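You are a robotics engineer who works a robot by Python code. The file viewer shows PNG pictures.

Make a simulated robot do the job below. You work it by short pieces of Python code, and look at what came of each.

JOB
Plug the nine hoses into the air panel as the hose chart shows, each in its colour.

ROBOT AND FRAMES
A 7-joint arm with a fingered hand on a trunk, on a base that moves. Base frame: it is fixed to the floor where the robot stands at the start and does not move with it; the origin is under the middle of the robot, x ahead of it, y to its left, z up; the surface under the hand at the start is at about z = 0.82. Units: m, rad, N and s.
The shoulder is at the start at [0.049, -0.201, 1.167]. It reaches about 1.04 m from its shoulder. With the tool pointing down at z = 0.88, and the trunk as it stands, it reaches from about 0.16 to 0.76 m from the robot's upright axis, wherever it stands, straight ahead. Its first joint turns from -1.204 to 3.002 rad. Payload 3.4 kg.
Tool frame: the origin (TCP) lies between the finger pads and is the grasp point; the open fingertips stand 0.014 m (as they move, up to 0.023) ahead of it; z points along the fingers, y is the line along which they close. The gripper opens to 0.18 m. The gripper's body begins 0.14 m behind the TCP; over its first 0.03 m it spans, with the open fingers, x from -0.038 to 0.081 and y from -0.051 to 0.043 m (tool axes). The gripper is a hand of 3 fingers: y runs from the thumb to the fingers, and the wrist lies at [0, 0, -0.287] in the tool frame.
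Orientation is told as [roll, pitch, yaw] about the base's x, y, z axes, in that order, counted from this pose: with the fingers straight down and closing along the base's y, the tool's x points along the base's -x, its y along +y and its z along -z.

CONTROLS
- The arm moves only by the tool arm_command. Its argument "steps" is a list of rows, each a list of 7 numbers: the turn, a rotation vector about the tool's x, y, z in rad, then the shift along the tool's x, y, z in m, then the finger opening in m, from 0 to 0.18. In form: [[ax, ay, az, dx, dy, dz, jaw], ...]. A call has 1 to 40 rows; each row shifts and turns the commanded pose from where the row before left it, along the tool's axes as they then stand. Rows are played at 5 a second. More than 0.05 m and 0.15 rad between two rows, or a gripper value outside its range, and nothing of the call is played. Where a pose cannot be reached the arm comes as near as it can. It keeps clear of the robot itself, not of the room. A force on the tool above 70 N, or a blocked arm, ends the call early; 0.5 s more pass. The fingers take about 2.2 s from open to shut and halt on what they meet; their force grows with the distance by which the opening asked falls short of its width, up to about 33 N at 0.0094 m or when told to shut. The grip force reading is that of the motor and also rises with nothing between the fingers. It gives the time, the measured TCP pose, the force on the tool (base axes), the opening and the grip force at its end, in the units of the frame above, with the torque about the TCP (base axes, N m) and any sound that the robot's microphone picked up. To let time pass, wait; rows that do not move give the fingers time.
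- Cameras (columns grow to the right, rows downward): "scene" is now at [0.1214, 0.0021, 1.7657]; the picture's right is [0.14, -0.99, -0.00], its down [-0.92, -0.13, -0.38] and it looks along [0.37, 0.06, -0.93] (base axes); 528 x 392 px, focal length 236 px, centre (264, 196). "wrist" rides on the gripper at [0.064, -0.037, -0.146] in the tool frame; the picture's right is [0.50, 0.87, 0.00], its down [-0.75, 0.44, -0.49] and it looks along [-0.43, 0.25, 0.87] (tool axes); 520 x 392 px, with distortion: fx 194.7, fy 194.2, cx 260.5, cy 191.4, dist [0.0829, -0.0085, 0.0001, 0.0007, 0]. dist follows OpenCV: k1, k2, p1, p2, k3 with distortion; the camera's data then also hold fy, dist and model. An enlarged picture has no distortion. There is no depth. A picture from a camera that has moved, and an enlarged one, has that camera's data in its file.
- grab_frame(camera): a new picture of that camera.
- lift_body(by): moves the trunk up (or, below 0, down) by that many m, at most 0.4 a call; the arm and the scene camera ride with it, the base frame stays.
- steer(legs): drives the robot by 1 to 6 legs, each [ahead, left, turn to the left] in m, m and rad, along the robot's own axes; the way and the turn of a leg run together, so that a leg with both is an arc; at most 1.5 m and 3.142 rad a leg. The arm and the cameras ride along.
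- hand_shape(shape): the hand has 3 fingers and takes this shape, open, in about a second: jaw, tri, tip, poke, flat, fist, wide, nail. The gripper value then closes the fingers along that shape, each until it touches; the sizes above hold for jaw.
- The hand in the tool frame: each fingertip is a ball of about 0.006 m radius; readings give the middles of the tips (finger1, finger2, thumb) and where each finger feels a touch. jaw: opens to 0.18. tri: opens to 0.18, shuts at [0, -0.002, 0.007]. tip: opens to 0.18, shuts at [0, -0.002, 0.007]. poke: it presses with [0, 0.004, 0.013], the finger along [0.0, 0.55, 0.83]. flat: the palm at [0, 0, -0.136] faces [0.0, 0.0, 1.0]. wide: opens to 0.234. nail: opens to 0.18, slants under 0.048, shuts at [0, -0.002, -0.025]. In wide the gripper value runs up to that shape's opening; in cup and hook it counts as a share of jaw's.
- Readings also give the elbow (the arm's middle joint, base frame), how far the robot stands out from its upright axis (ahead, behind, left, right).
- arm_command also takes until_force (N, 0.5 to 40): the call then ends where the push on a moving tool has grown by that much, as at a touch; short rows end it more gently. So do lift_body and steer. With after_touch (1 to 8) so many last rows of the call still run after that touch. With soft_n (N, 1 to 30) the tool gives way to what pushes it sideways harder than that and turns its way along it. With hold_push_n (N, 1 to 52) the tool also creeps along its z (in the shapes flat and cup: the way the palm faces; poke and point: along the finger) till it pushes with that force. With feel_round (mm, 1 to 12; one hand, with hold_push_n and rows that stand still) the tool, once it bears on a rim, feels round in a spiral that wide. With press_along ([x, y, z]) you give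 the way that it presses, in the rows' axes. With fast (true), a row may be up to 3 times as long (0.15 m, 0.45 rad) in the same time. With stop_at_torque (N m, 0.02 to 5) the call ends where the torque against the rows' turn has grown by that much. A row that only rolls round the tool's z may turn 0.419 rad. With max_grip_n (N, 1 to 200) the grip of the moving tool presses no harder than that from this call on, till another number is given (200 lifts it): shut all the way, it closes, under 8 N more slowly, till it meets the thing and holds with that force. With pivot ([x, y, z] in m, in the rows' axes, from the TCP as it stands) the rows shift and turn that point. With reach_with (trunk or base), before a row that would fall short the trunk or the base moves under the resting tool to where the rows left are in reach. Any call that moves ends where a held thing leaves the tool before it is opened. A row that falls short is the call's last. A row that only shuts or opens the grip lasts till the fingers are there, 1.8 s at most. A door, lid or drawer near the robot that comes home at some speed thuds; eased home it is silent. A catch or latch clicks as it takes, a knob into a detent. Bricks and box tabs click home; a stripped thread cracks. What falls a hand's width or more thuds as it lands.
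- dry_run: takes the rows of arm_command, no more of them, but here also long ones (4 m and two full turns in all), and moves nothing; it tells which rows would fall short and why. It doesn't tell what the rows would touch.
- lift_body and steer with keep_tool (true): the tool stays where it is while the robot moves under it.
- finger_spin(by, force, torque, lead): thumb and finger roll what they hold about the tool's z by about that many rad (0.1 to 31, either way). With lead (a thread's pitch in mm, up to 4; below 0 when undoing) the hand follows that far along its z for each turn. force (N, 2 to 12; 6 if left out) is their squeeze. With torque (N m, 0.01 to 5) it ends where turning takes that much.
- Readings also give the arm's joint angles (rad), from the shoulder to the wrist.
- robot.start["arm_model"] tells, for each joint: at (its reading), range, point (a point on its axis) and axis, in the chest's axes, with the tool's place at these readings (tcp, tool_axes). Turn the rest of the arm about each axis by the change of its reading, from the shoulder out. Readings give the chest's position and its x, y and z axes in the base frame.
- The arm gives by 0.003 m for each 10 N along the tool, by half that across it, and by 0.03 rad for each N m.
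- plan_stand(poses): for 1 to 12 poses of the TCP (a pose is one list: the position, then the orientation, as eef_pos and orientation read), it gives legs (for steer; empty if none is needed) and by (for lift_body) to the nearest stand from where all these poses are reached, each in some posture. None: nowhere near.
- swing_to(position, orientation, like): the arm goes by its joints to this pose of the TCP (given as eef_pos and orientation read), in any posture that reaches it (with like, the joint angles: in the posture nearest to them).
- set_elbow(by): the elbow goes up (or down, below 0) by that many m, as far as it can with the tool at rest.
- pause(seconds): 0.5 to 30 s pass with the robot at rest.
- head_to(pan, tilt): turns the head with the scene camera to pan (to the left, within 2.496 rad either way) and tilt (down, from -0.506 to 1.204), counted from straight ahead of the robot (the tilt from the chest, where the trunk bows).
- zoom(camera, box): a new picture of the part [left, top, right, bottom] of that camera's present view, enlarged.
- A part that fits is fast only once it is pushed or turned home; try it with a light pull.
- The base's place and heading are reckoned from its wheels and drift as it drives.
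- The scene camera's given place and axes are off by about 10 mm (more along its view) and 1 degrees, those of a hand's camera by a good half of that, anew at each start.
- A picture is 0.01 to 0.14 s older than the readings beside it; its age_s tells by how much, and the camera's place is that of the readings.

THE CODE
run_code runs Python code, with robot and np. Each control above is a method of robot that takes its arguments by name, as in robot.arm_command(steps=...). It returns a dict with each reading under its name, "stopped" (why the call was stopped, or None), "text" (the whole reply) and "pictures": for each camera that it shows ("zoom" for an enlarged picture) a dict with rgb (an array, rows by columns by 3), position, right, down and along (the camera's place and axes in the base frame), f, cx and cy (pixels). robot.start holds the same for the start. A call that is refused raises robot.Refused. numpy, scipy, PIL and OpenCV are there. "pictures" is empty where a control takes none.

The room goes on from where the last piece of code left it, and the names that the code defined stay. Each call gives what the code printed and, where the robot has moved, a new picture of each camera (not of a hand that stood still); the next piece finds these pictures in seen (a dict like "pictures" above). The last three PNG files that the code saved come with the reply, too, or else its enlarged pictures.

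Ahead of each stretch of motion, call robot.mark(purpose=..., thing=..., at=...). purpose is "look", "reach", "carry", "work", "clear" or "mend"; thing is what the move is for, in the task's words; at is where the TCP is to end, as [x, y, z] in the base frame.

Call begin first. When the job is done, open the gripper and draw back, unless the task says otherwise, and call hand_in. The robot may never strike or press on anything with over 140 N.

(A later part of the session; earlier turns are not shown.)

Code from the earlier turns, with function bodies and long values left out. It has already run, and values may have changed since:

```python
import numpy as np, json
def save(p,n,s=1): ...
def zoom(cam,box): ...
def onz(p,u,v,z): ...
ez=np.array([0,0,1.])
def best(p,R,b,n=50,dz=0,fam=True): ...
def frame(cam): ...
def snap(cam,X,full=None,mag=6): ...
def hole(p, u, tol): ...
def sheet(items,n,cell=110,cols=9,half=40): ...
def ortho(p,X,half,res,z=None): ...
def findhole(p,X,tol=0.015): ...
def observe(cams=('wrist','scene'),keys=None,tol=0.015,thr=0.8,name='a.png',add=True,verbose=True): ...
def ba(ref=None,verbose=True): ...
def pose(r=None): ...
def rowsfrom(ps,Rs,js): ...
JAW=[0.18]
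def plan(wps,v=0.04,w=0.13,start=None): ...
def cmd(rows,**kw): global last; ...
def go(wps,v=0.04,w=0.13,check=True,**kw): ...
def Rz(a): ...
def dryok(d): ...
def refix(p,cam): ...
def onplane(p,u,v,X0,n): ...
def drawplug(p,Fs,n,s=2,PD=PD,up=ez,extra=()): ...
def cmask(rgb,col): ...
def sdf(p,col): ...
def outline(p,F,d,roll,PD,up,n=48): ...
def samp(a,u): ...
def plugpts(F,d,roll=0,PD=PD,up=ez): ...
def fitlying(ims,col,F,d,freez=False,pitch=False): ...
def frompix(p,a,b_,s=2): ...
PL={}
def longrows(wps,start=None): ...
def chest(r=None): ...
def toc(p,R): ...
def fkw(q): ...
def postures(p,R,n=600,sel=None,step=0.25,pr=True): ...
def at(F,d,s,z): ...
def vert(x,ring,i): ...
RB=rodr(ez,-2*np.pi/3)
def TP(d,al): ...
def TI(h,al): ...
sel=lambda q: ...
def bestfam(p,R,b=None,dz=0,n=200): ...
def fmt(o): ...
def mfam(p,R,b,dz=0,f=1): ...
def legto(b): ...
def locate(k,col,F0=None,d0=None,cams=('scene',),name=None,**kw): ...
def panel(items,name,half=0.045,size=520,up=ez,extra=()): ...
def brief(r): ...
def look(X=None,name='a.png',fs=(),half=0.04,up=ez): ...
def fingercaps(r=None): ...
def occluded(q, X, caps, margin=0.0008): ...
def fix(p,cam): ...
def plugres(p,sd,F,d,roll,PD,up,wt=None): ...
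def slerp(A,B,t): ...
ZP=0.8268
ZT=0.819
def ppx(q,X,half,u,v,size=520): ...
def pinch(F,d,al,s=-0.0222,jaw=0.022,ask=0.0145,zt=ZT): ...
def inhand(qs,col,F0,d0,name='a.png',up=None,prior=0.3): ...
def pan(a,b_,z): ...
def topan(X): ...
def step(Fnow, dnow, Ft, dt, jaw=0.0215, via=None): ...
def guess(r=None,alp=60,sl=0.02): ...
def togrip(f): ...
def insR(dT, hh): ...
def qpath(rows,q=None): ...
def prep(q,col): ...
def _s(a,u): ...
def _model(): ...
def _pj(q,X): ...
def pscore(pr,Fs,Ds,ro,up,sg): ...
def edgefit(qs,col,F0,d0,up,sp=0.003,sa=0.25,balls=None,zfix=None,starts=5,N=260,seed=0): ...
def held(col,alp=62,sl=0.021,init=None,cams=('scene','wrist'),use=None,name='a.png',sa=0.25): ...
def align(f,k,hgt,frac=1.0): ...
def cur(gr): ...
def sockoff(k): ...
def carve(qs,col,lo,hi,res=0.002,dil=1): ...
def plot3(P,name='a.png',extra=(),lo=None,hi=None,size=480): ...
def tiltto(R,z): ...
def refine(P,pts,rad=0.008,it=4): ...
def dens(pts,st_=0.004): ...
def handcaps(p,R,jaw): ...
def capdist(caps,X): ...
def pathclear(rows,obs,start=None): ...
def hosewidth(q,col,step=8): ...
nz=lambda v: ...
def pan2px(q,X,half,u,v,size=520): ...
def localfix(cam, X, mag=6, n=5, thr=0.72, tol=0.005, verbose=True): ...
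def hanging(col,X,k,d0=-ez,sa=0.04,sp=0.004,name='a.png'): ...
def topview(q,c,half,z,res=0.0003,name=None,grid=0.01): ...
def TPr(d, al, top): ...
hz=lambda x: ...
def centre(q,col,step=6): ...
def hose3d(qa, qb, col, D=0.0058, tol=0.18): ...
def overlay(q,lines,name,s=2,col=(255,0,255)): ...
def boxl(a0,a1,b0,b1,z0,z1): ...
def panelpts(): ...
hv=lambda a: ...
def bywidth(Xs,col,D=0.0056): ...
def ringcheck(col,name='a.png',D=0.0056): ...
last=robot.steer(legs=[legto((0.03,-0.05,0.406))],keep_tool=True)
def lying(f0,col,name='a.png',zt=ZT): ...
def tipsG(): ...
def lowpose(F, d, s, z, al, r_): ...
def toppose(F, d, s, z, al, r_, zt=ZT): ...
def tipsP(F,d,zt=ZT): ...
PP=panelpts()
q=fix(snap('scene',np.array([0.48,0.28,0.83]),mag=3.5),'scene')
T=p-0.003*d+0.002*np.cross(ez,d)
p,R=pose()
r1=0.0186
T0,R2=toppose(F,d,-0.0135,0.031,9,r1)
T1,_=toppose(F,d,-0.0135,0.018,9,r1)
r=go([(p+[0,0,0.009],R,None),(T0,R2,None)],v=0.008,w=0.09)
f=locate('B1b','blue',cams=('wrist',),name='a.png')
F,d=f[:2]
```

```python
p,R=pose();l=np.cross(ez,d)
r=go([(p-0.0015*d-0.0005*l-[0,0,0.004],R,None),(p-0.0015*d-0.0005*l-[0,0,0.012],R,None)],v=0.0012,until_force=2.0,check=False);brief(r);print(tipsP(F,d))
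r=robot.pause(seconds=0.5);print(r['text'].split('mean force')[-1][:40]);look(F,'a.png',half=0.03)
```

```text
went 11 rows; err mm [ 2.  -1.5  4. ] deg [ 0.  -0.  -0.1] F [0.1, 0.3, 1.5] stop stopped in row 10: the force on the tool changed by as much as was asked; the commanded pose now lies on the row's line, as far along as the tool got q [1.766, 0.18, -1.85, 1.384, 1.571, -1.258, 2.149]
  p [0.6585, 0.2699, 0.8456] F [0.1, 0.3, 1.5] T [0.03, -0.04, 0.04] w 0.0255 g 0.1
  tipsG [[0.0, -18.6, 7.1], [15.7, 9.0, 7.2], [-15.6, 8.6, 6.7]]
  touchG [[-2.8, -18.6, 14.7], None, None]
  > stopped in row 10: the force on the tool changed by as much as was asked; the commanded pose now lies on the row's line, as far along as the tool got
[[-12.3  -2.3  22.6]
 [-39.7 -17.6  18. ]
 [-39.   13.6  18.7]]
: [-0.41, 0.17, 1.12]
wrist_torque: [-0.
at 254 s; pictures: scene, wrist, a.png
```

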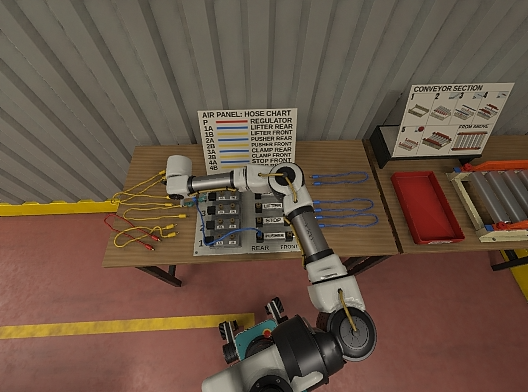

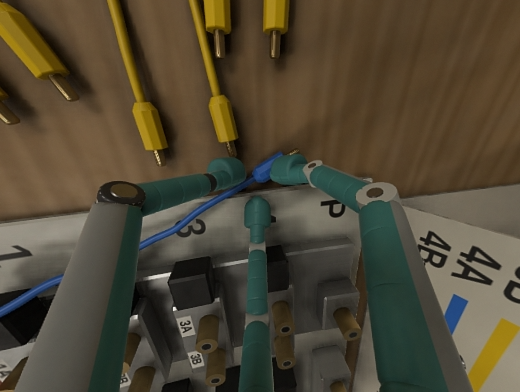

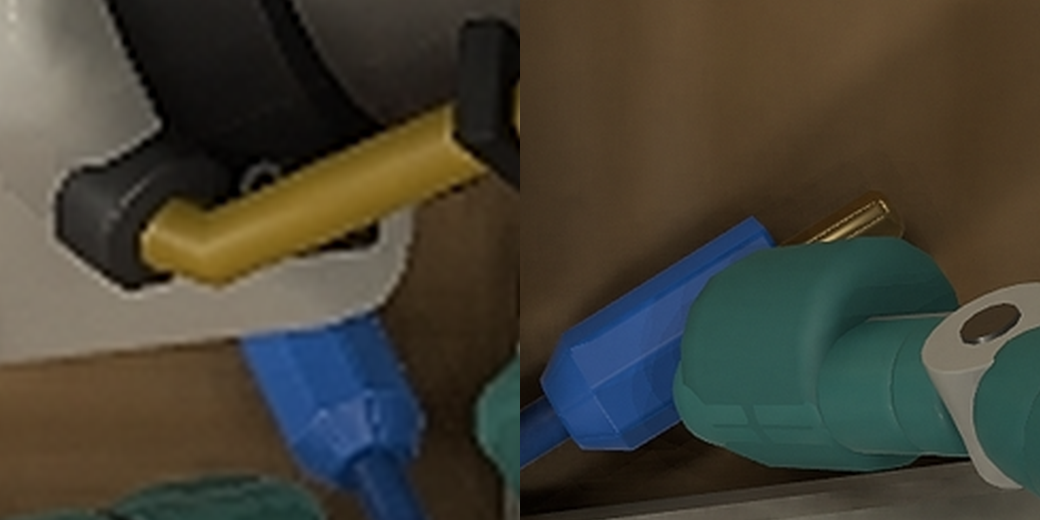

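```python
p,R=pose();p0=p.copy();dv=0.036*d+0.002*l
r=go([(p+dv,R,None)],v=0.004,check=False,hold_push_n=2);brief(r)
p,R=pose();f=lying((F+(p-p0)*[1,1,0],d),'blue');F,d=f[0],nz(f[1]*[1,1,0]);print(tipsP(F,d))
```

```text
went 10 rows; err mm [-0.4  0.3 -4. ] deg [ 0.1 -0.1  0.1] F [1.0, -0.5, 0.3] stop None q [1.726, 0.094, -1.824, 1.169, 1.59, -1.274, 2.023]
  p [0.6882, 0.2901, 0.8416] F [1.0, -0.5, 0.3] T [0.02, 0.02, -0.01] w 0.0254 g 0.0
  tipsG [[0.0, -18.6, 7.1], [15.7, 9.0, 7.2], [-15.6, 8.6, 6.7]]
scores [np.float64(-10.9), np.float64(-10.9), np.float64(-11.4)] tip spread mm [0.  0.5 7.3] ang [ 0.   1.5 13.3]
F [0.7268 0.3045 0.8284] heading 21.0 pitch 3.5 depth fix mm 2.8
[[-21.9   3.3  18.6]
 [-46.5 -16.1  14. ]
 [-50.8  14.8  14.7]]
at 257 s; pictures: scene, wrist, a.png
```

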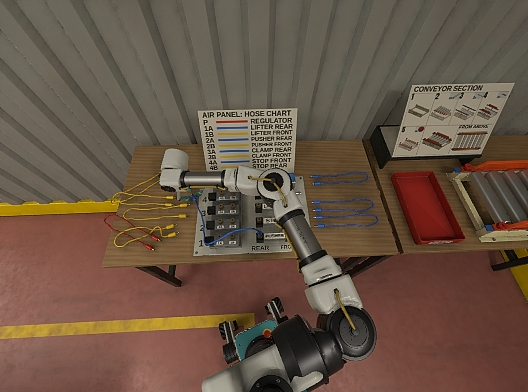

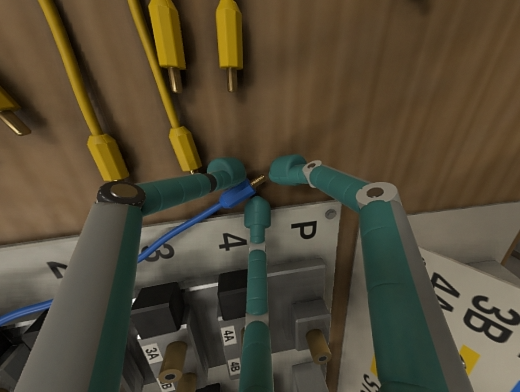

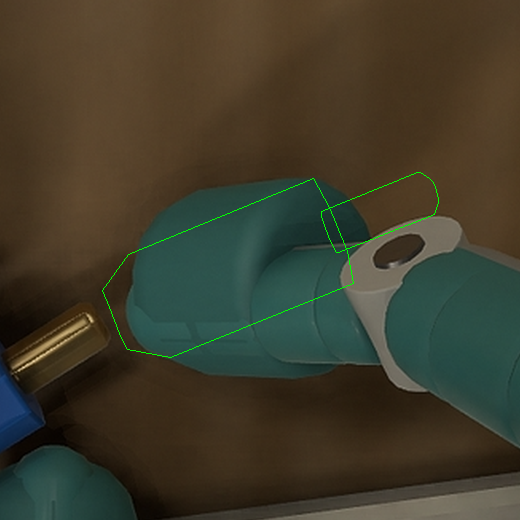

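```python
p,R=pose();w=fix(frame('wrist'),'wrist');X0=onz(w,251,187,ZP);print(X0)
PL['B1b']=(np.array([*X0[:2],ZP]),hv(30));f=locate('B1b','blue',cams=('wrist',),name='a.png');F,d=f[:2];print(tipsP(F,d),np.degrees(f[2]))
save(snap('scene',F-0.03*d),'b.png',2)
```

```text
[0.68432617 0.2849064  0.8268    ]
B1b [0.6854 0.2865 0.8268] dir 29.8 pitch 0.0 rms 0.33 moved [1.  1.6 0. ]
[[ 23.7   1.5  18.6]
 [ -3.6 -13.9  14. ]
 [ -3.1  17.3  14.7]] 27.929081027414156
at 257 s; pictures: a.png, b.png
```

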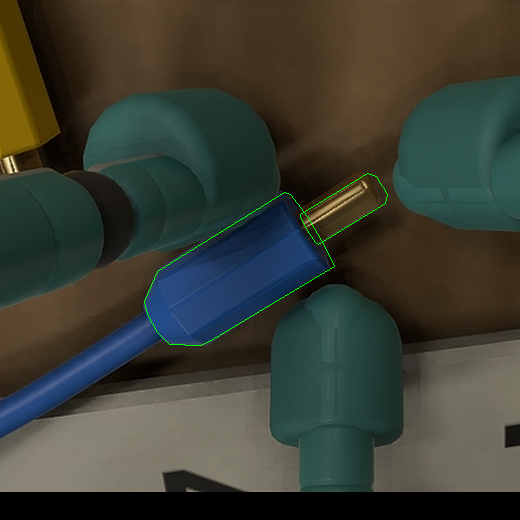

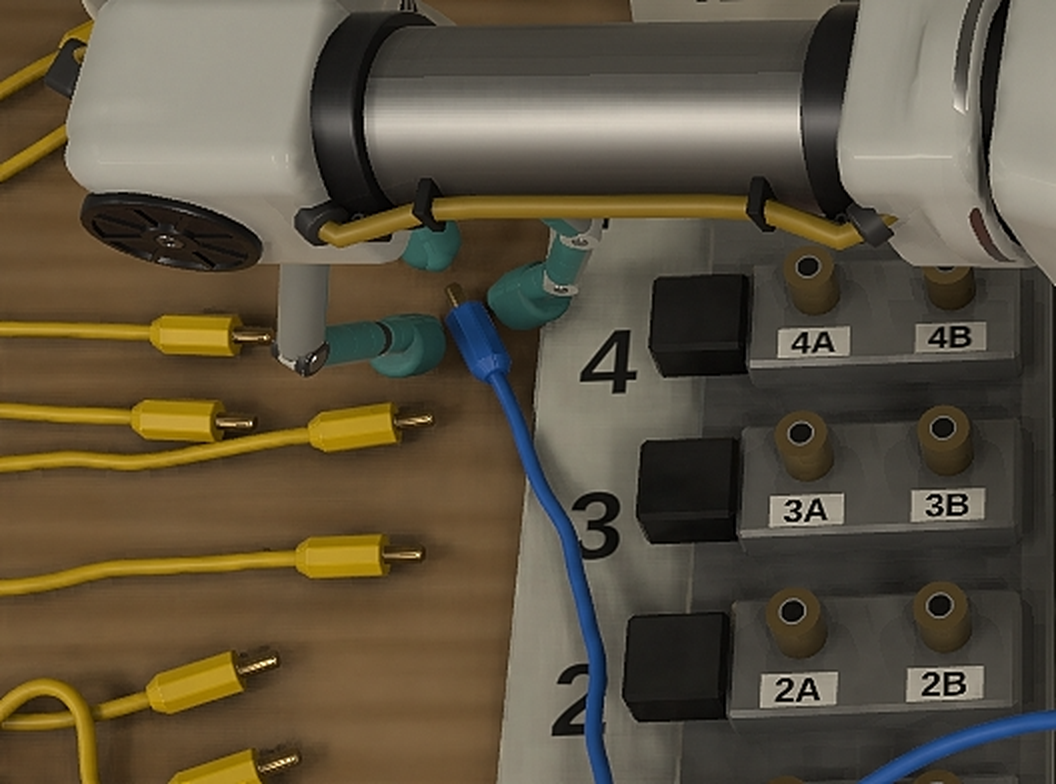

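```python
p,R=pose();l=np.cross(ez,d)
T0,R2=lowpose(F,d,-0.009,0.0155,30,0.018);T1,_=lowpose(F,d,-0.009,0.006,30,0.018)
robot.mark(purpose='mend',thing='free plug of the blue hose: to the slack place at the front left',at=[0.45,0.29,0.84])
r=go([(T0+0.001*l,R2,None)],v=0.004,w=0.08,check=False);print(tipsP(F,d))
r=go([(T1+0.001*l,R2,None)],v=0.0015,until_force=3,check=False);brief(r);print(tipsP(F,d))
f=locate('B1b','blue',cams=('wrist',),name='a.png');F,d=f[:2];print(tipsP(F,d))
```

```text
went 5 rows; err mm [-1.5  0.9 -1.5] deg [ 0.1 -0.2  0.3] F [0.7, 0.3, -0.4] stop None q [1.763, 0.276, -1.97, 1.656, 1.072, -1.08, 2.527]
[[ 14.1   2.4  27.7]
 [ -9.8 -13.1  13.9]
 [ -9.6  18.1  14.5]]
went 6 rows; err mm [ 0.3 -1.8  3.8] deg [ 0.1  0.1 -0.2] F [-1.3, 0.4, 3.1] stop stopped in row 6: the force on the tool changed by as much as was asked; the commanded pose now lies on the row's line, as far along as the tool got q [1.751, 0.281, -1.974, 1.658, 1.051, -1.073, 2.525]
  p [0.6811, 0.2833, 0.8394] F [-1.3, 0.4, 3.1] T [0.01, 0.03, 0.05] w 0.0236 g 0.0
  tipsG [[0.0, -18.6, 7.1], [15.0, 7.7, 7.4], [-15.6, 8.6, 6.7]]
  touchG [None, [21.3, 15.2, 4.4], [-14.5, 12.5, 14.2]]
  > stopped in row 6: the force on the tool changed by as much as was asked; the commanded pose now lies on the row's line, as far along as the tool got
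[[ 14.4  -0.6  23.6]
 [ -8.2 -15.7  10.1]
 [ -9.5  14.8  10.2]]
B1b [0.6852 0.2868 0.8268] dir 30.0 pitch 0.0 rms 0.15 moved [-0.1  0.3  0. ]
[[ 14.3  -1.   23.6]
 [ -8.3 -16.   10.1]
 [ -9.4  14.6  10.2]]
at 260 s; pictures: scene, wrist, a.png
```

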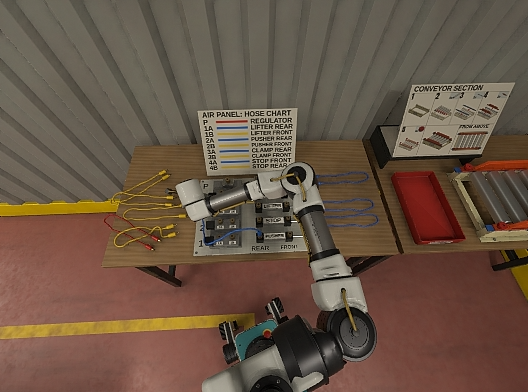

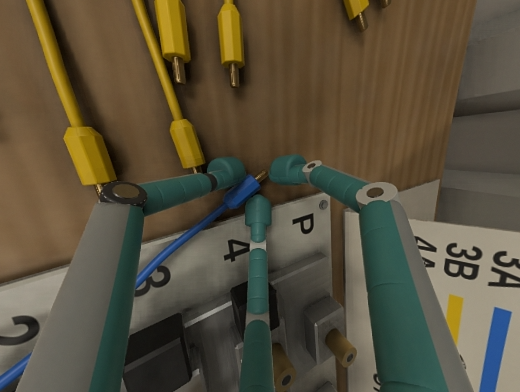

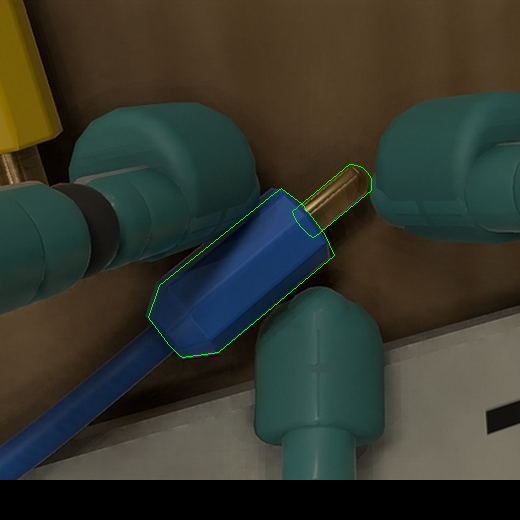

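```python
p,R=pose();p0=p.copy();F0_=F.copy()
r=cmd(rowsfrom([p]+[p-[0,0,0.001]+0.0005*l]*4,[R]*5,[0,0.02,0.0145,0.0145,0.0145]),max_grip_n=3.5);brief(r)
p,R=pose();r=go([(p+[0,0,0.006]+0.002*l,R,None),(p+[0,0,0.027]+0.003*l,R,None)],v=0.007,check=False);brief(r)
p,R=pose();look(p,'a.png',half=0.03)
```

```text
p [0.6815, 0.2849, 0.8375] F [-0.2, -0.2, 2.4] T [0.0, 0.02, 0.0] w 0.0157 g 3.3
  tipsG [[0.3, -10.3, 5.9], [12.2, 5.4, 6.9], [-12.0, 6.4, 6.9]]
  > mean force: [-0.86, -0.3, 1.2]
  touchG [None, [8.4, 6.3, 6.5], [-9.2, 9.1, 10.3]]
went 4 rows; err mm [-0.7 -0.4  0. ] deg [0. 0. 0.] F [0.1, 0.2, 0.2] stop None q [1.78, 0.281, -1.941, 1.67, 1.089, -1.108, 2.505]
  p [0.6793, 0.2871, 0.8645] F [0.1, 0.2, 0.2] T [-0.01, 0.02, -0.04] w 0.0153 g 3.2
  tipsG [[0.6, -9.0, 6.1], [11.9, 5.6, 7.3], [-12.3, 6.7, 6.8]]
  touchG [None, [7.4, 6.5, 6.8], [-7.2, 6.0, 7.1]]
at 263 s; pictures: scene, wrist, a.png
```

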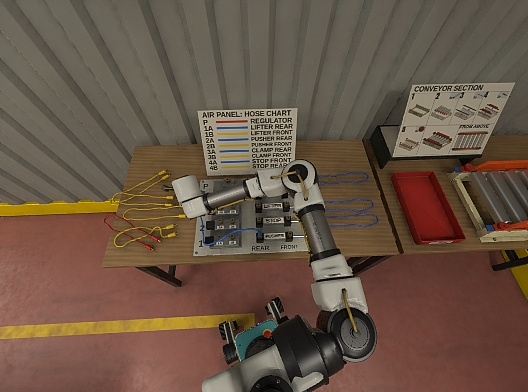

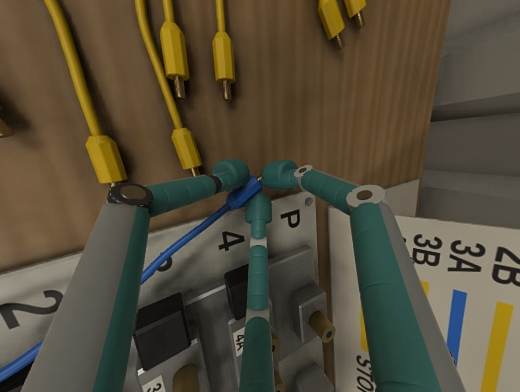

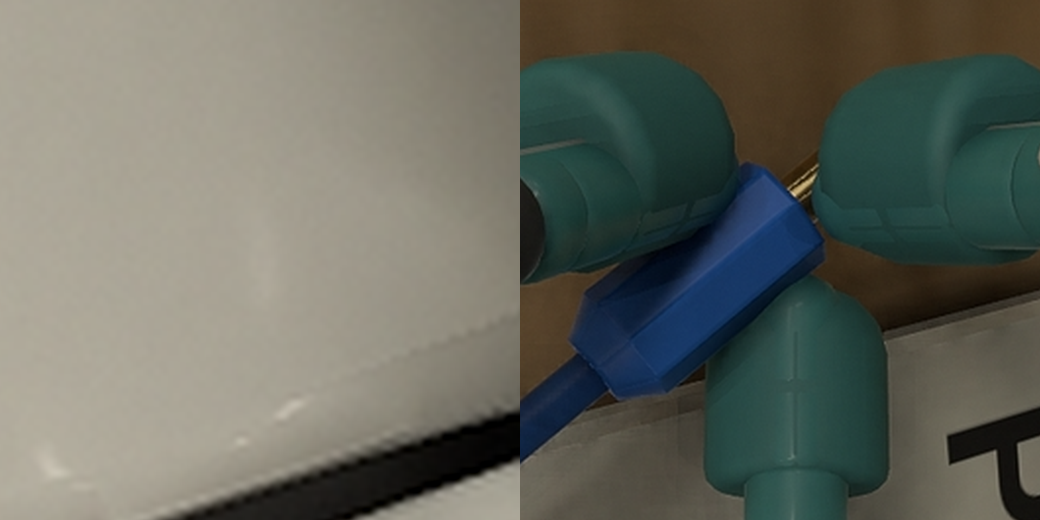

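```python
p,R=pose();R2=Rz(np.radians(45))@R;Rm=Rz(np.radians(18))@R
wps=[([0.56,0.283,0.868],Rm,None),([0.452,0.296,0.862],R2,None),([0.447,0.298,0.846],R2,None)]
rows=plan(wps,0.018,0.08);print(pathclear(rows,[PP]).T)
r=go(wps,v=0.018,w=0.08);brief(r);print(r['elbow'])
p,R=pose();look(p,'a.png',half=0.03);save(snap('scene',np.array([0.42,0.2,0.85]),mag=3.5),'b.png',2)
```

```text
[[31. 34. 32. 32. 32. 34. 35. 35. 37. 40. 45. 45. 47. 37.]]
went 14 rows; err mm [ 0.2  0.3 -0.3] deg [-0.3  0.1  0.1] F [-0.4, 0.1, -1.1] stop None q [1.782, 0.356, -1.993, 2.145, 0.93, -0.909, 2.197]
  p [0.4472, 0.2983, 0.8457] F [-0.4, 0.1, -1.1] T [0.0, 0.01, -0.01] w 0.0172 g 3.1
  tipsG [[0.1, -9.5, 5.0], [11.9, 5.6, 7.3], [-12.3, 6.7, 6.8]]
  touchG [None, [6.7, 7.1, 6.5], [-8.2, 7.4, 6.8]]
[0.5317, -0.1707, 1.2004]
at 266 s; pictures: scene, wrist, a.png, b.png
```

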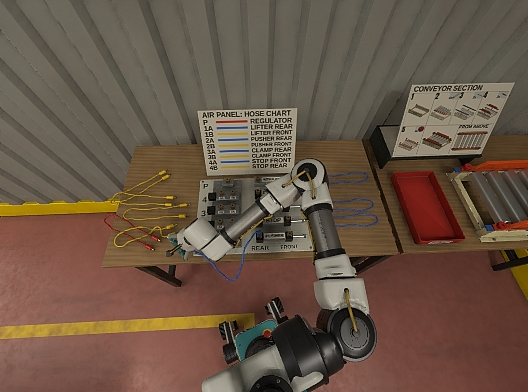

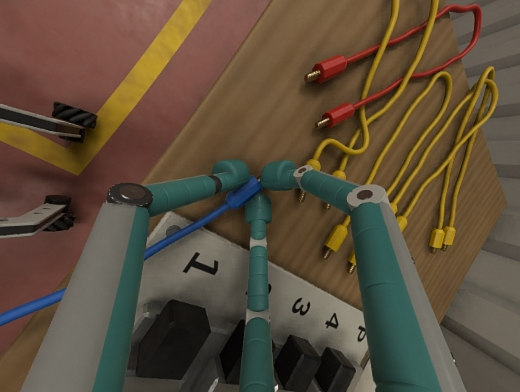

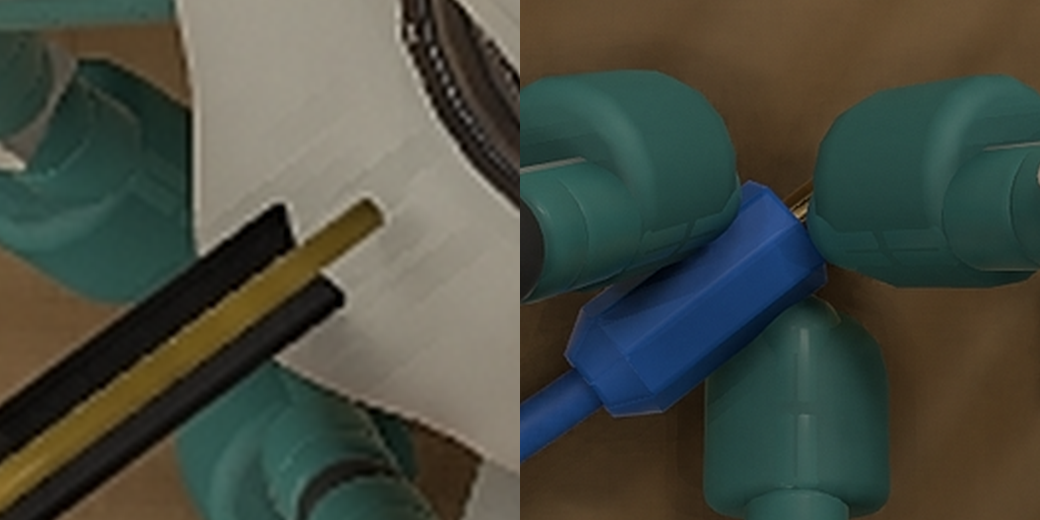

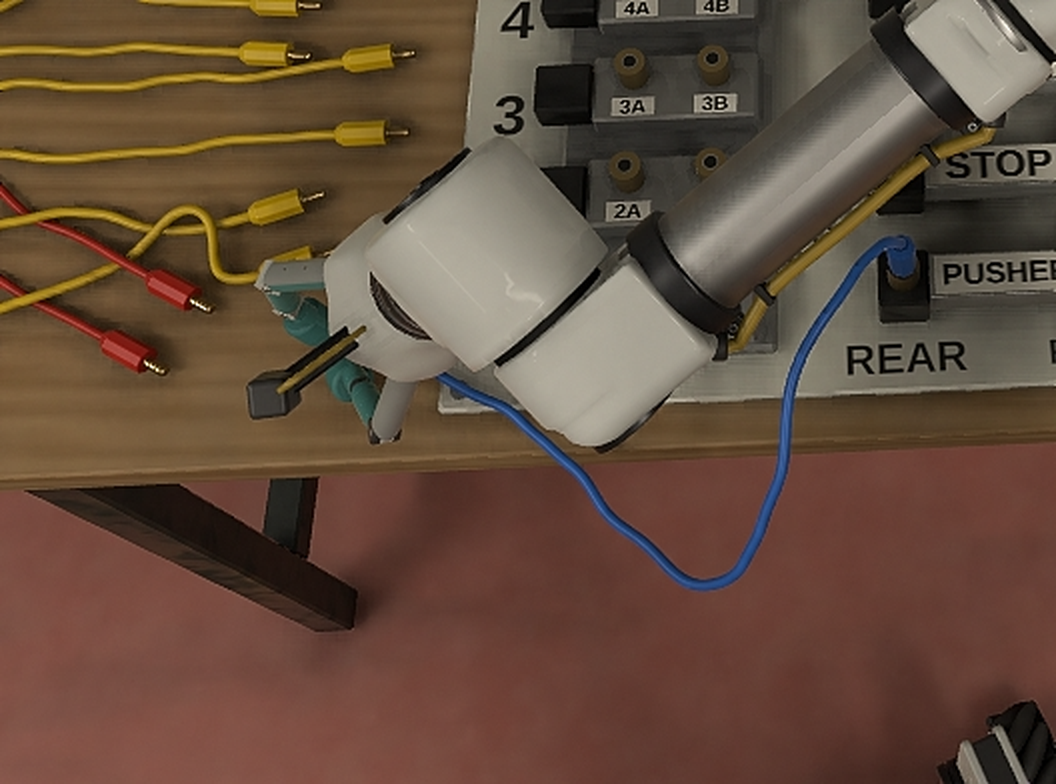

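```python
import inspect
from PIL import Image
a=robot.grab_frame(camera='scene')['pictures']['scene'];b=robot.grab_frame(camera='wrist')['pictures']['wrist']
Image.fromarray(a['rgb']).resize((1056,784),Image.LANCZOS).save('a.png');Image.fromarray(b['rgb']).resize((1040,784),Image.LANCZOS).save('b.png')
print(last['text'])
```

```text
clock: 266.2
eef_pos: [0.4472, 0.2983, 0.8457]
orientation: [0.287, 0.452, -1.244]
contact_force: [-0.4, 0.1, -1.1]
wrist_torque: [0.0, 0.01, -0.01]
gripper_width: 0.0172
grasp_force: 3.1
shape: jaw
fingertips: [[0.0082, 0.0048, 0.005], [-0.0108, 0.0075, 0.0073], [0.0004, -0.014, 0.0068]]
touch: [-, [-0.0095, 0.0023, 0.0065], [-0.0023, -0.0108, 0.0068]]
joint angles: [1.782, 0.356, -1.993, 2.145, 0.93, -0.909, 2.197]
elbow: [0.5317, -0.1707, 1.2004]
joints allow a turn about the tool's z of: [2.094, -5.934]
trunk travel left (down, up): [-0.276, 0.266]
robot x, y, heading: [0.029, -0.0494, 0.403]
stands out: [0.549, 0.277, 0.263, 0.384]
chest position: [0.0559, -0.04, 1.1707]
chest axes: [[0.9158, 0.3897, -0.0972], [-0.3913, 0.9203, 0.0024], [0.0904, 0.0358, 0.9953]]
head pan, tilt: [-0.4, 1.052]
at 266 s; pictures: a.png, b.png
```

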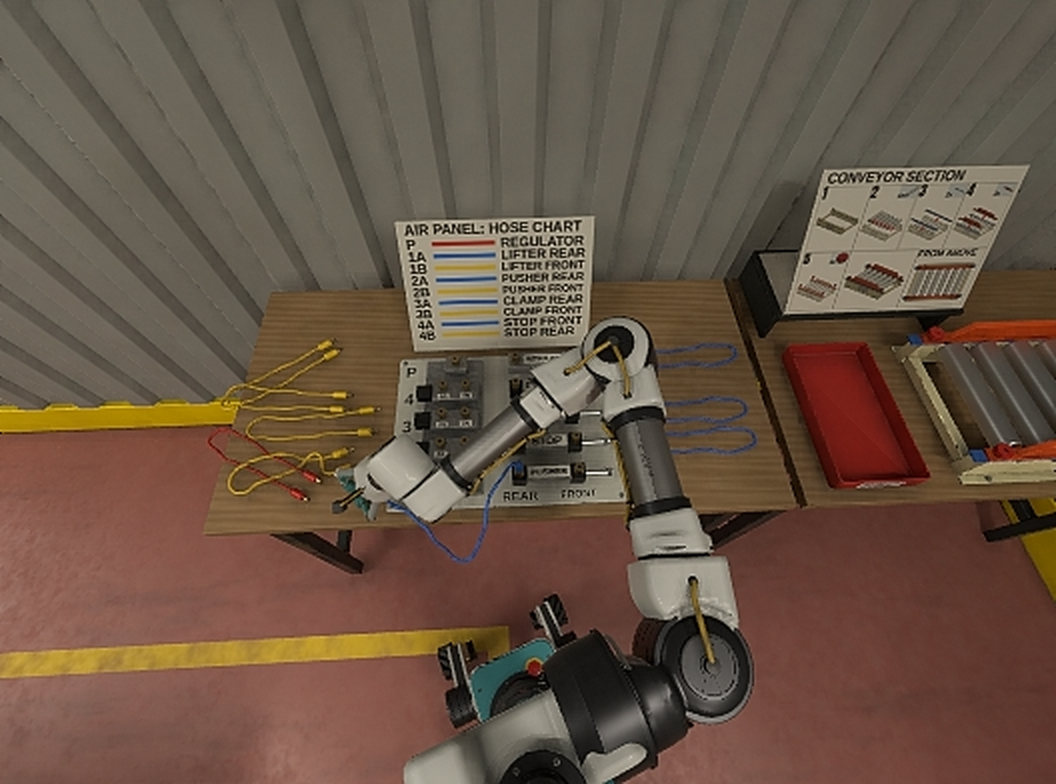

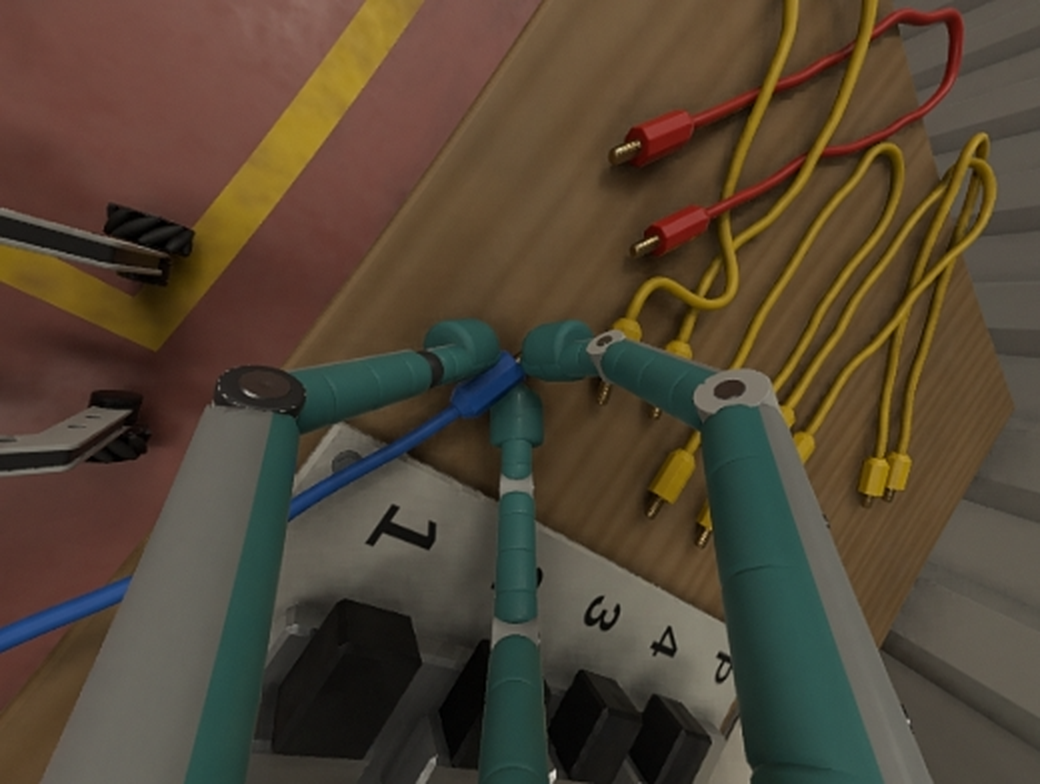

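```python
z=zoom('wrist',[195,145,325,243]);save(z,'a.png',2)
```

```text
at 266 s; pictures: a.png
```

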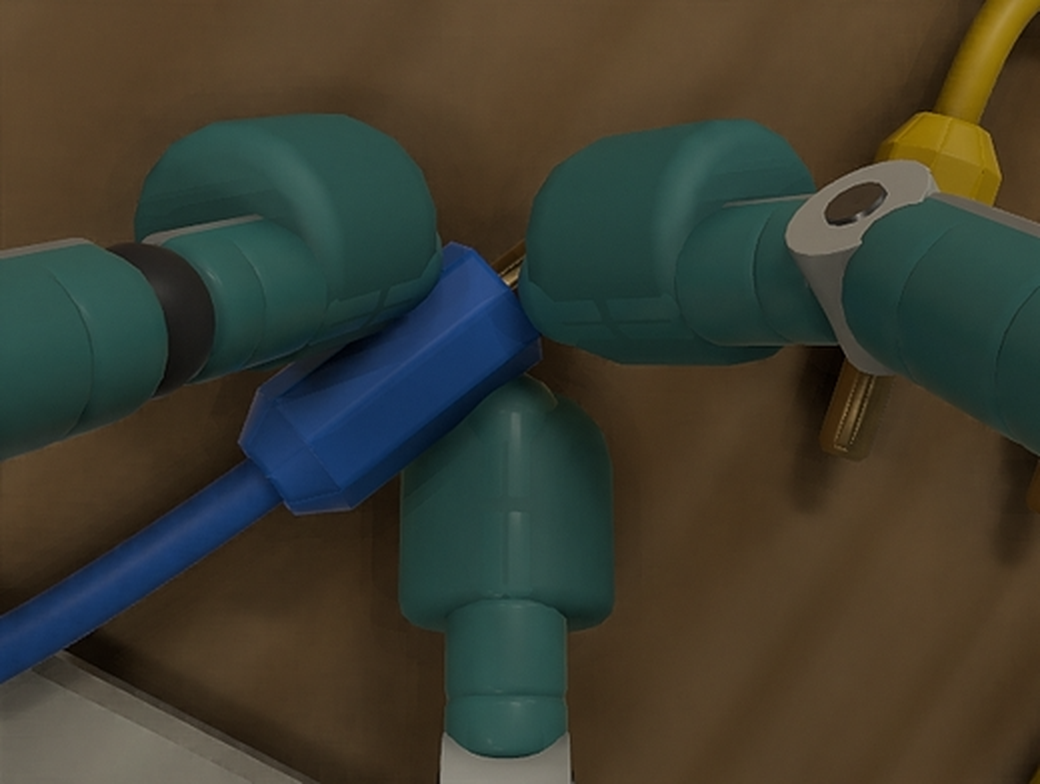

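```python
p,R=pose()
robot.mark(purpose='carry',thing='blue hose plug',at=[float(p[0]),float(p[1]),0.8385])
r=cmd(rowsfrom([p,p-[0,0,0.004],np.r_[p[:2],0.8388]],[R]*3,[0,JAW[0],JAW[0]]));brief(r)
p,R=pose()
d=hv(75)
robot.mark(purpose='clear',thing='blue hose plug',at=[float(p[0]),float(p[1]),0.90])
r=cmd(rowsfrom([p,p,p],[R]*3,[0,0.026,0.026]));brief(r)
r=go([(p+[0,0,0.025],R,0.026),(p+[0,-0.005,0.085],TP(d,np.radians(10)),0.03)],v=0.02)
print(last['elbow'])
```

```text
p [0.4479, 0.2975, 0.8387] F [-0.3, 0.1, -0.2] T [-0.02, 0.04, 0.03] w 0.0172 g 3.1
  tipsG [[0.1, -9.5, 5.0], [11.9, 5.6, 7.3], [-12.3, 6.7, 6.8]]
  touchG [None, [7.5, 6.9, 6.8], [-7.8, 7.1, 6.6]]
  p [0.4477, 0.2975, 0.8389] F [-0.2, 0.4, 0.9] T [-0.02, 0.06, -0.01] w 0.026 g 0.1
  tipsG [[0.5, -14.3, 5.9], [15.2, 8.3, 6.8], [-17.0, 9.4, 7.4]]
  > mean force: [0.22, 0.06, 0.03]
  touchG [None, None, [-15.5, 14.1, 13.7]]
went 5 rows; err mm [-1.1  1.1 -0.8] deg [ 0.1 -0.2 -0.1] F [0.0, -0.4, -1.1] stop None q [1.988, 0.171, -1.836, 1.883, 1.703, -1.157, 1.813]
[0.4982, -0.1054, 1.2937]
at 270 s; pictures: scene, wrist
```

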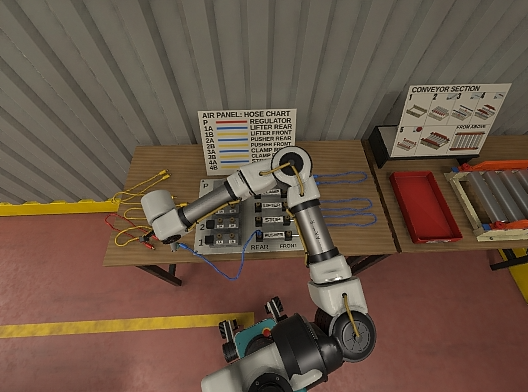

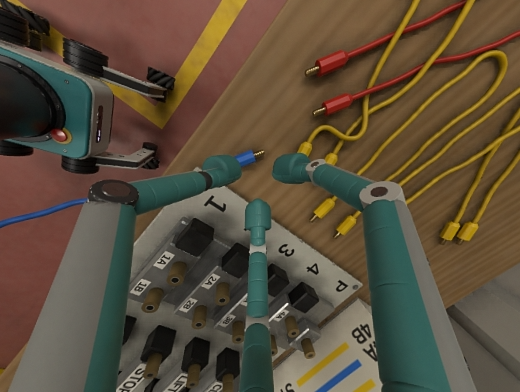

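```python
p,R=pose()
robot.mark(purpose='reach',thing='blue hose plug',at=[0.447,0.29,0.84])
last=robot.hand_shape(shape='nail');JAW[0]=0.18;brief(last)
for w in (0.048,0.034,0.024):
    r=cmd([[0,0,0,0,0,0,w]]);brief(r)
z=zoom('wrist',[130,100,390,296]);save(z,'a.png',2)
p,R=pose();q=snap('scene',p+[0,0,0.03],mag=6);save(q,'b.png',2)
```

```text
p [0.4472, 0.2932, 0.9231] F [0.2, -0.6, 0.4] T [0.0, -0.05, -0.02] w 0.1787 g 0.0
  tipsG [[0.1, -95.9, 7.2], [83.1, 46.9, 7.3], [-83.1, 48.3, 8.1]]
  p [0.4472, 0.2932, 0.923] F [-0.9, 0.6, 0.4] T [0.01, -0.02, -0.02] w 0.047 g 0.1
  tipsG [[-0.3, -30.1, -24.3], [25.8, 14.0, -25.2], [-26.0, 14.6, -24.0]]
  > mean force: [0.08, -0.08, 0.0]
  p [0.4472, 0.2932, 0.923] F [-0.5, -0.8, 0.2] T [0.03, 0.01, -0.02] w 0.0326 g 0.0
  tipsG [[0.0, -22.0, -25.0], [18.9, 11.4, -26.1], [-20.8, 10.6, -24.6]]
  > mean force: [0.13, 0.0, -0.01]
  p [0.4471, 0.2932, 0.923] F [0.3, -0.2, 0.8] T [0.0, -0.01, 0.01] w 0.0246 g 0.0
  tipsG [[-0.8, -16.3, -25.8], [14.7, 8.6, -25.8], [-16.5, 9.1, -25.8]]
  > mean force: [0.1, -0.03, 0.02]
at 276 s; pictures: scene, wrist, a.png, b.png
```

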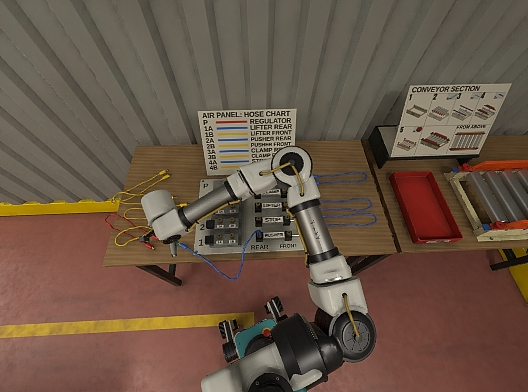

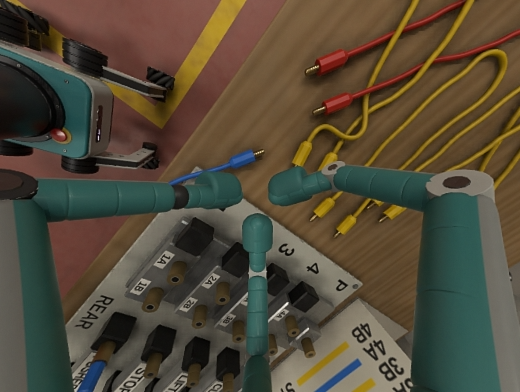

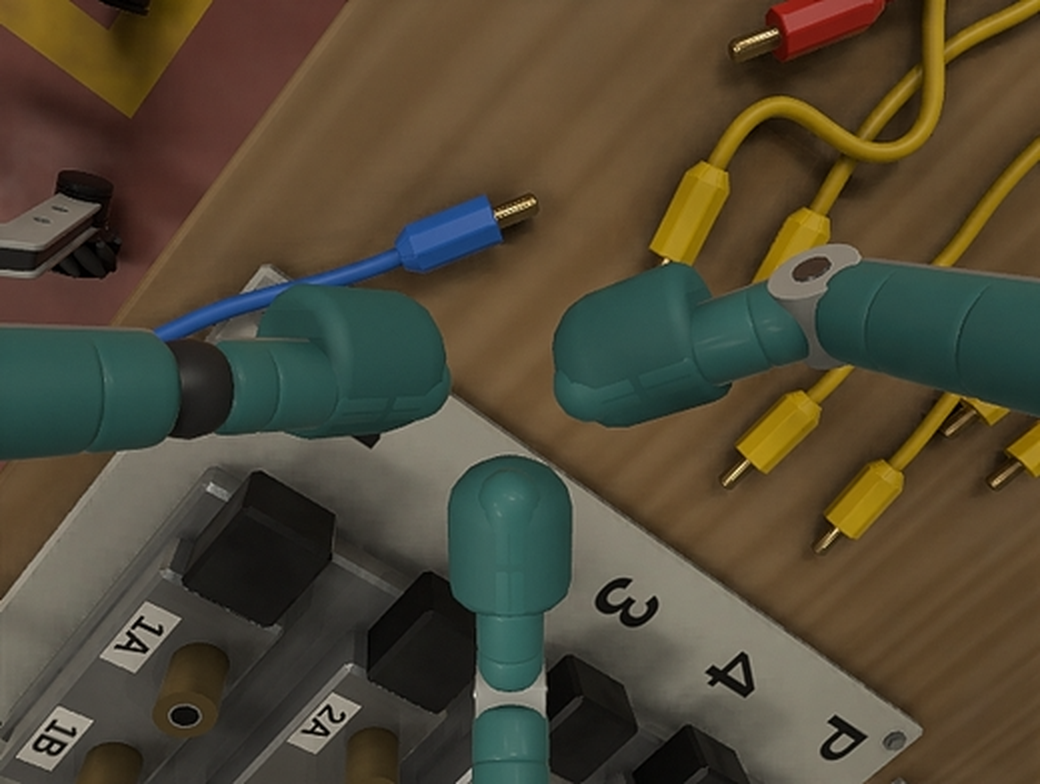

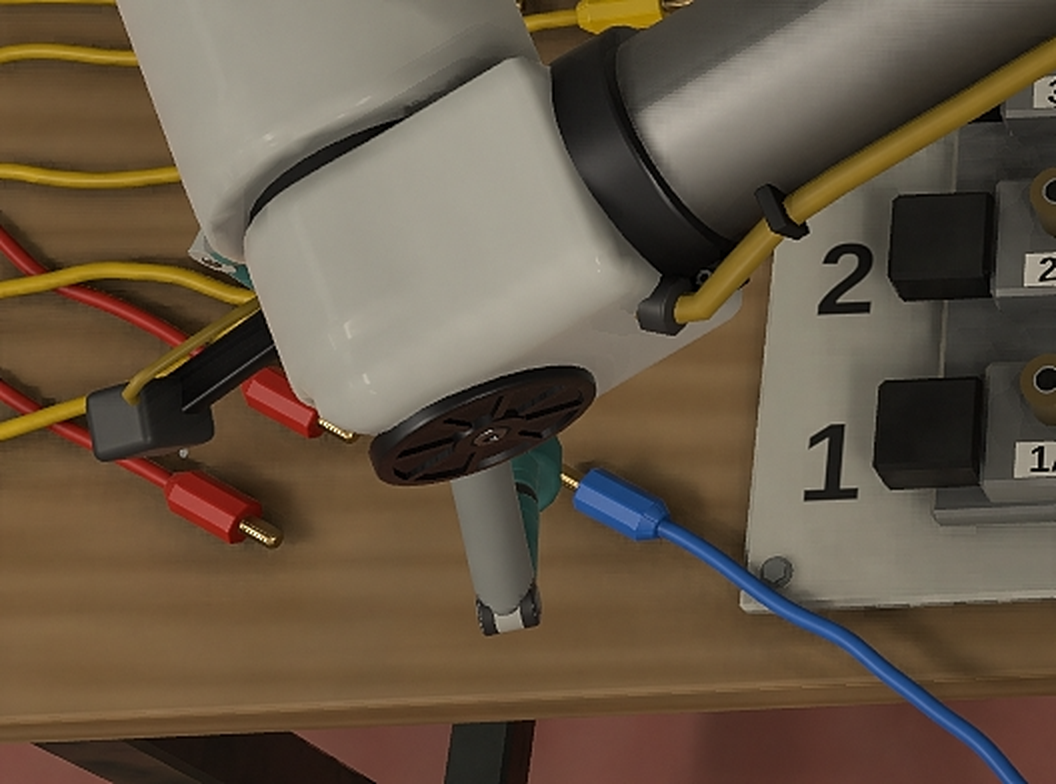

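```python
q=fix(frame('wrist'),'wrist')
zq=fix(zoom('wrist',[195,125,295,200]),'wrist')
m=cmask(zq['rgb'],'blue') if True else None
F0=onz(q,(130+493/4),(100+220/4),ZP);R0p=onz(q,(130+410/4),(100+250/4),ZP);d0=nz(F0-R0p)
print(F0,d0)
f=locate('B1b','blue',F0,d0,cams=('wrist','scene'),name='a.png')
f=lying(f,'blue',name='b.png')
```

```text
[0.45000381 0.30179252 0.8268    ] [0.46237772 0.88668306 0.        ]
B1b [0.4505 0.3019 0.8268] dir 64.8 pitch 0.0 rms 0.63 moved [0.5 0.1 0. ]
scores [np.float64(30.1), np.float64(30.1), np.float64(29.1)] tip spread mm [0.  0.2 0.4] ang [0.  0.2 0.5]
F [0.4498 0.3021 0.8285] heading 65.2 pitch 3.7 depth fix mm 4.4
at 276 s; pictures: a.png, b.png
```

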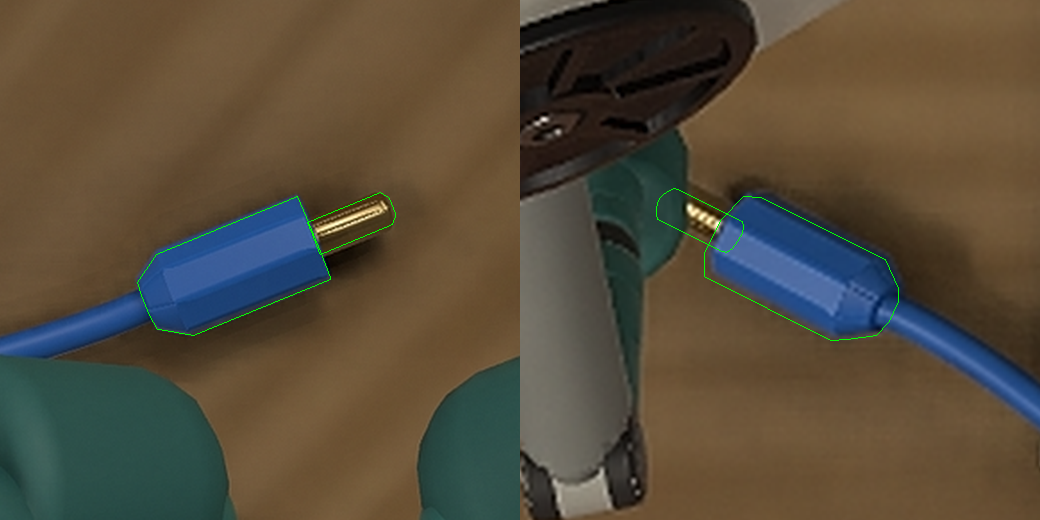

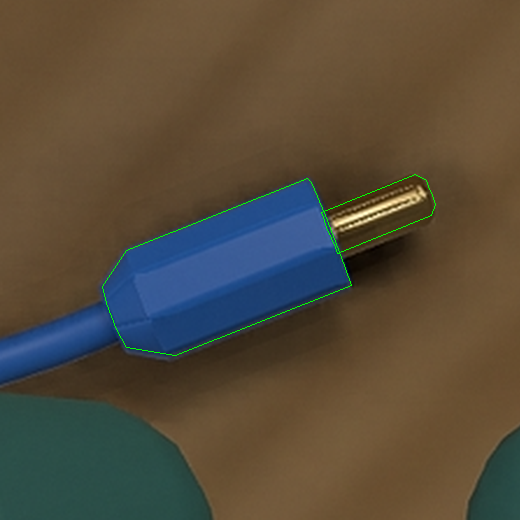

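```python
f=PL['B1b'];F,d=f[0],f[1]
def lowN(F,d,s,z,al,r_):
    R=TP(d,np.radians(al));return at(F,d,s,ZT+z)-R@RB.T@np.array([0,r_/2,-0.0255]),R
p1,R1=lowN(F,d,-0.0235,0.024,28,0.018);p2,_=lowN(F,d,-0.0235,0.0,28,0.018)
print(p1,p2)
robot.mark(purpose='reach',thing='blue hose plug',at=p2.tolist())
r=go([(p1,R1,None)],v=0.03);print(tipsP(F,d),last['elbow'])
r=go([(p2,R1,None)],v=0.002,until_force=3.0,check=False);brief(r);print(tipsP(F,d))
z=zoom('wrist',[170,130,350,266]);save(z,'a.png',2)
```

```text
[0.44900736 0.2986094  0.82471008] [0.44900736 0.2986094  0.80071008]
went 4 rows; err mm [ 0.2 -0.   1.3] deg [ 0.1  0.1 -0.2] F [-0.1, -0.6, -0.5] stop None q [1.803, 0.271, -2.051, 2.117, 0.915, -0.97, 2.428]
[[  1.    0.1  36.8]
 [-23.  -15.6  24.9]
 [-23.5  15.7  25.4]] [0.5236, -0.1423, 1.207]
went 13 rows; err mm [ 1.6 -1.  15.9] deg [ 0.4  0.2 -0.1] F [0.3, 0.3, 1.5] stop stopped in row 8: the force on the tool changed by as much as was asked; the commanded pose now lies on the row's line, as far along as the tool got q [1.782, 0.267, -2.056, 2.105, 0.899, -0.974, 2.426]
  p [0.4506, 0.2976, 0.8166] F [0.3, 0.3, 1.5] T [-0.08, -0.04, 0.01] w 0.024 g 0.0
  tipsG [[-0.2, -18.0, -24.2], [15.4, 8.9, -24.9], [-15.9, 9.0, -25.6]]
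  touchG [None, [47.4, 31.4, -30.1], None]
  > stopped in row 8: the force on the tool changed by as much as was asked; the commanded pose now lies on the row's line, as far along as the tool got
[[  0.8  -1.5  27.4]
 [-23.3 -17.2  15.6]
 [-23.7  14.2  16. ]]
at 279 s; pictures: scene, wrist, a.png
```

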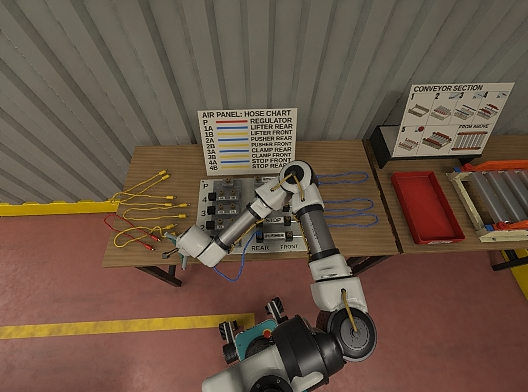

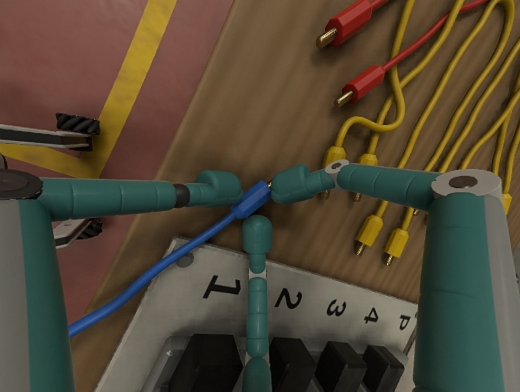

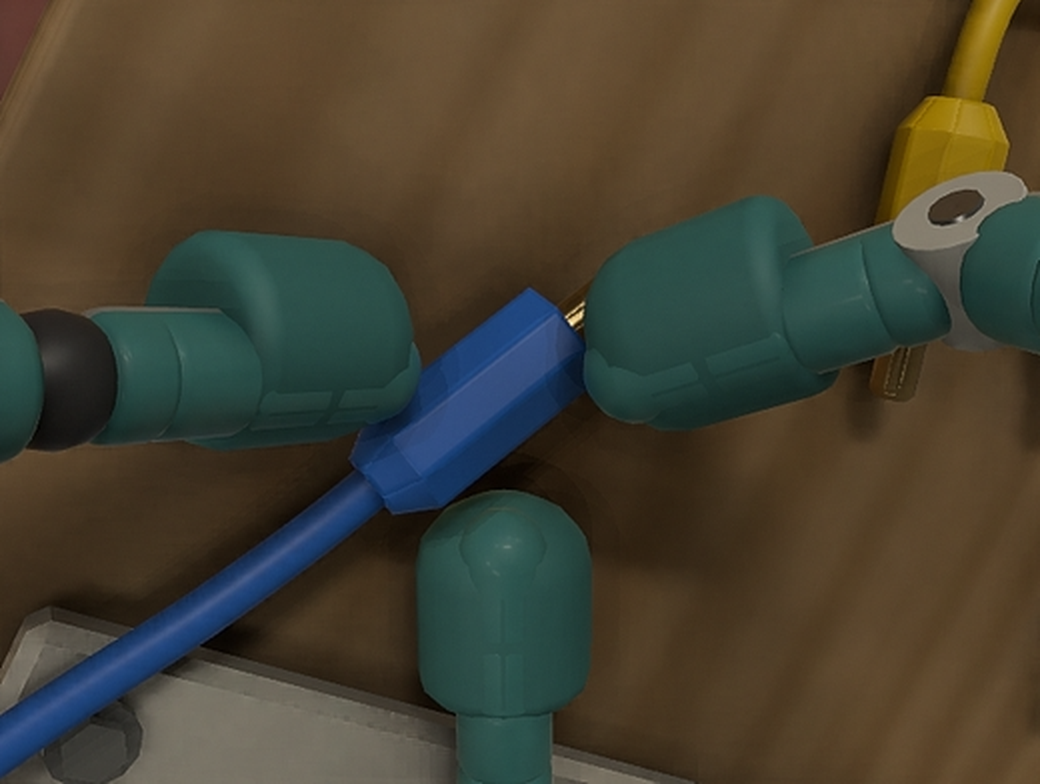

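```python
p1,R1=lowN(F,d,-0.020,0.020,3,0.029);p2,_=lowN(F,d,-0.020,0.0,3,0.029)
p,R=pose()
robot.mark(purpose='reach',thing='blue hose plug',at=p2.tolist())
r=go([(p+[0,0,0.008],R,0.034),(p1,R1,0.046)],v=0.02);print(tipsP(F,d),last['elbow'])
r=go([(p2,R1,None)],v=0.002,until_force=3.0,check=False);brief(r);print(tipsP(F,d))
z=zoom('wrist',[170,130,350,266]);save(z,'a.png',2)
```

```text
went 4 rows; err mm [-1.7  0.5 -1.3] deg [-0.3  0.   0.1] F [-0.4, 0.4, 0.6] stop None q [1.843, 0.045, -1.955, 1.731, 1.655, -1.138, 1.962]
[[ 22.4   2.1  19.2]
 [-20.4 -24.   17.4]
 [-20.4  26.9  17.5]] [0.4925, -0.0572, 1.2309]
went 10 rows; err mm [-0.4  0.6  8.8] deg [ 0.1 -0.1  0.1] F [0.0, 0.5, 0.8] stop stopped in row 8: the force on the tool changed by as much as was asked; the commanded pose now lies on the row's line, as far along as the tool got q [1.826, 0.038, -1.962, 1.716, 1.646, -1.14, 1.958]
  p [0.4484, 0.2987, 0.8031] F [0.0, 0.5, 0.8] T [-0.01, 0.0, 0.01] w 0.0466 g 0.1
  tipsG [[-0.5, -28.2, -23.6], [25.7, 14.6, -24.3], [-26.0, 14.8, -25.4]]
  touchG [None, None, [-22.9, 17.0, -18.1]]
  > stopped in row 8: the force on the tool changed by as much as was asked; the commanded pose now lies on the row's line, as far along as the tool got
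[[ 23.3   1.    9.1]
 [-19.5 -25.2   7.6]
 [-19.7  26.6   8.8]]
at 283 s; pictures: scene, wrist, a.png
```

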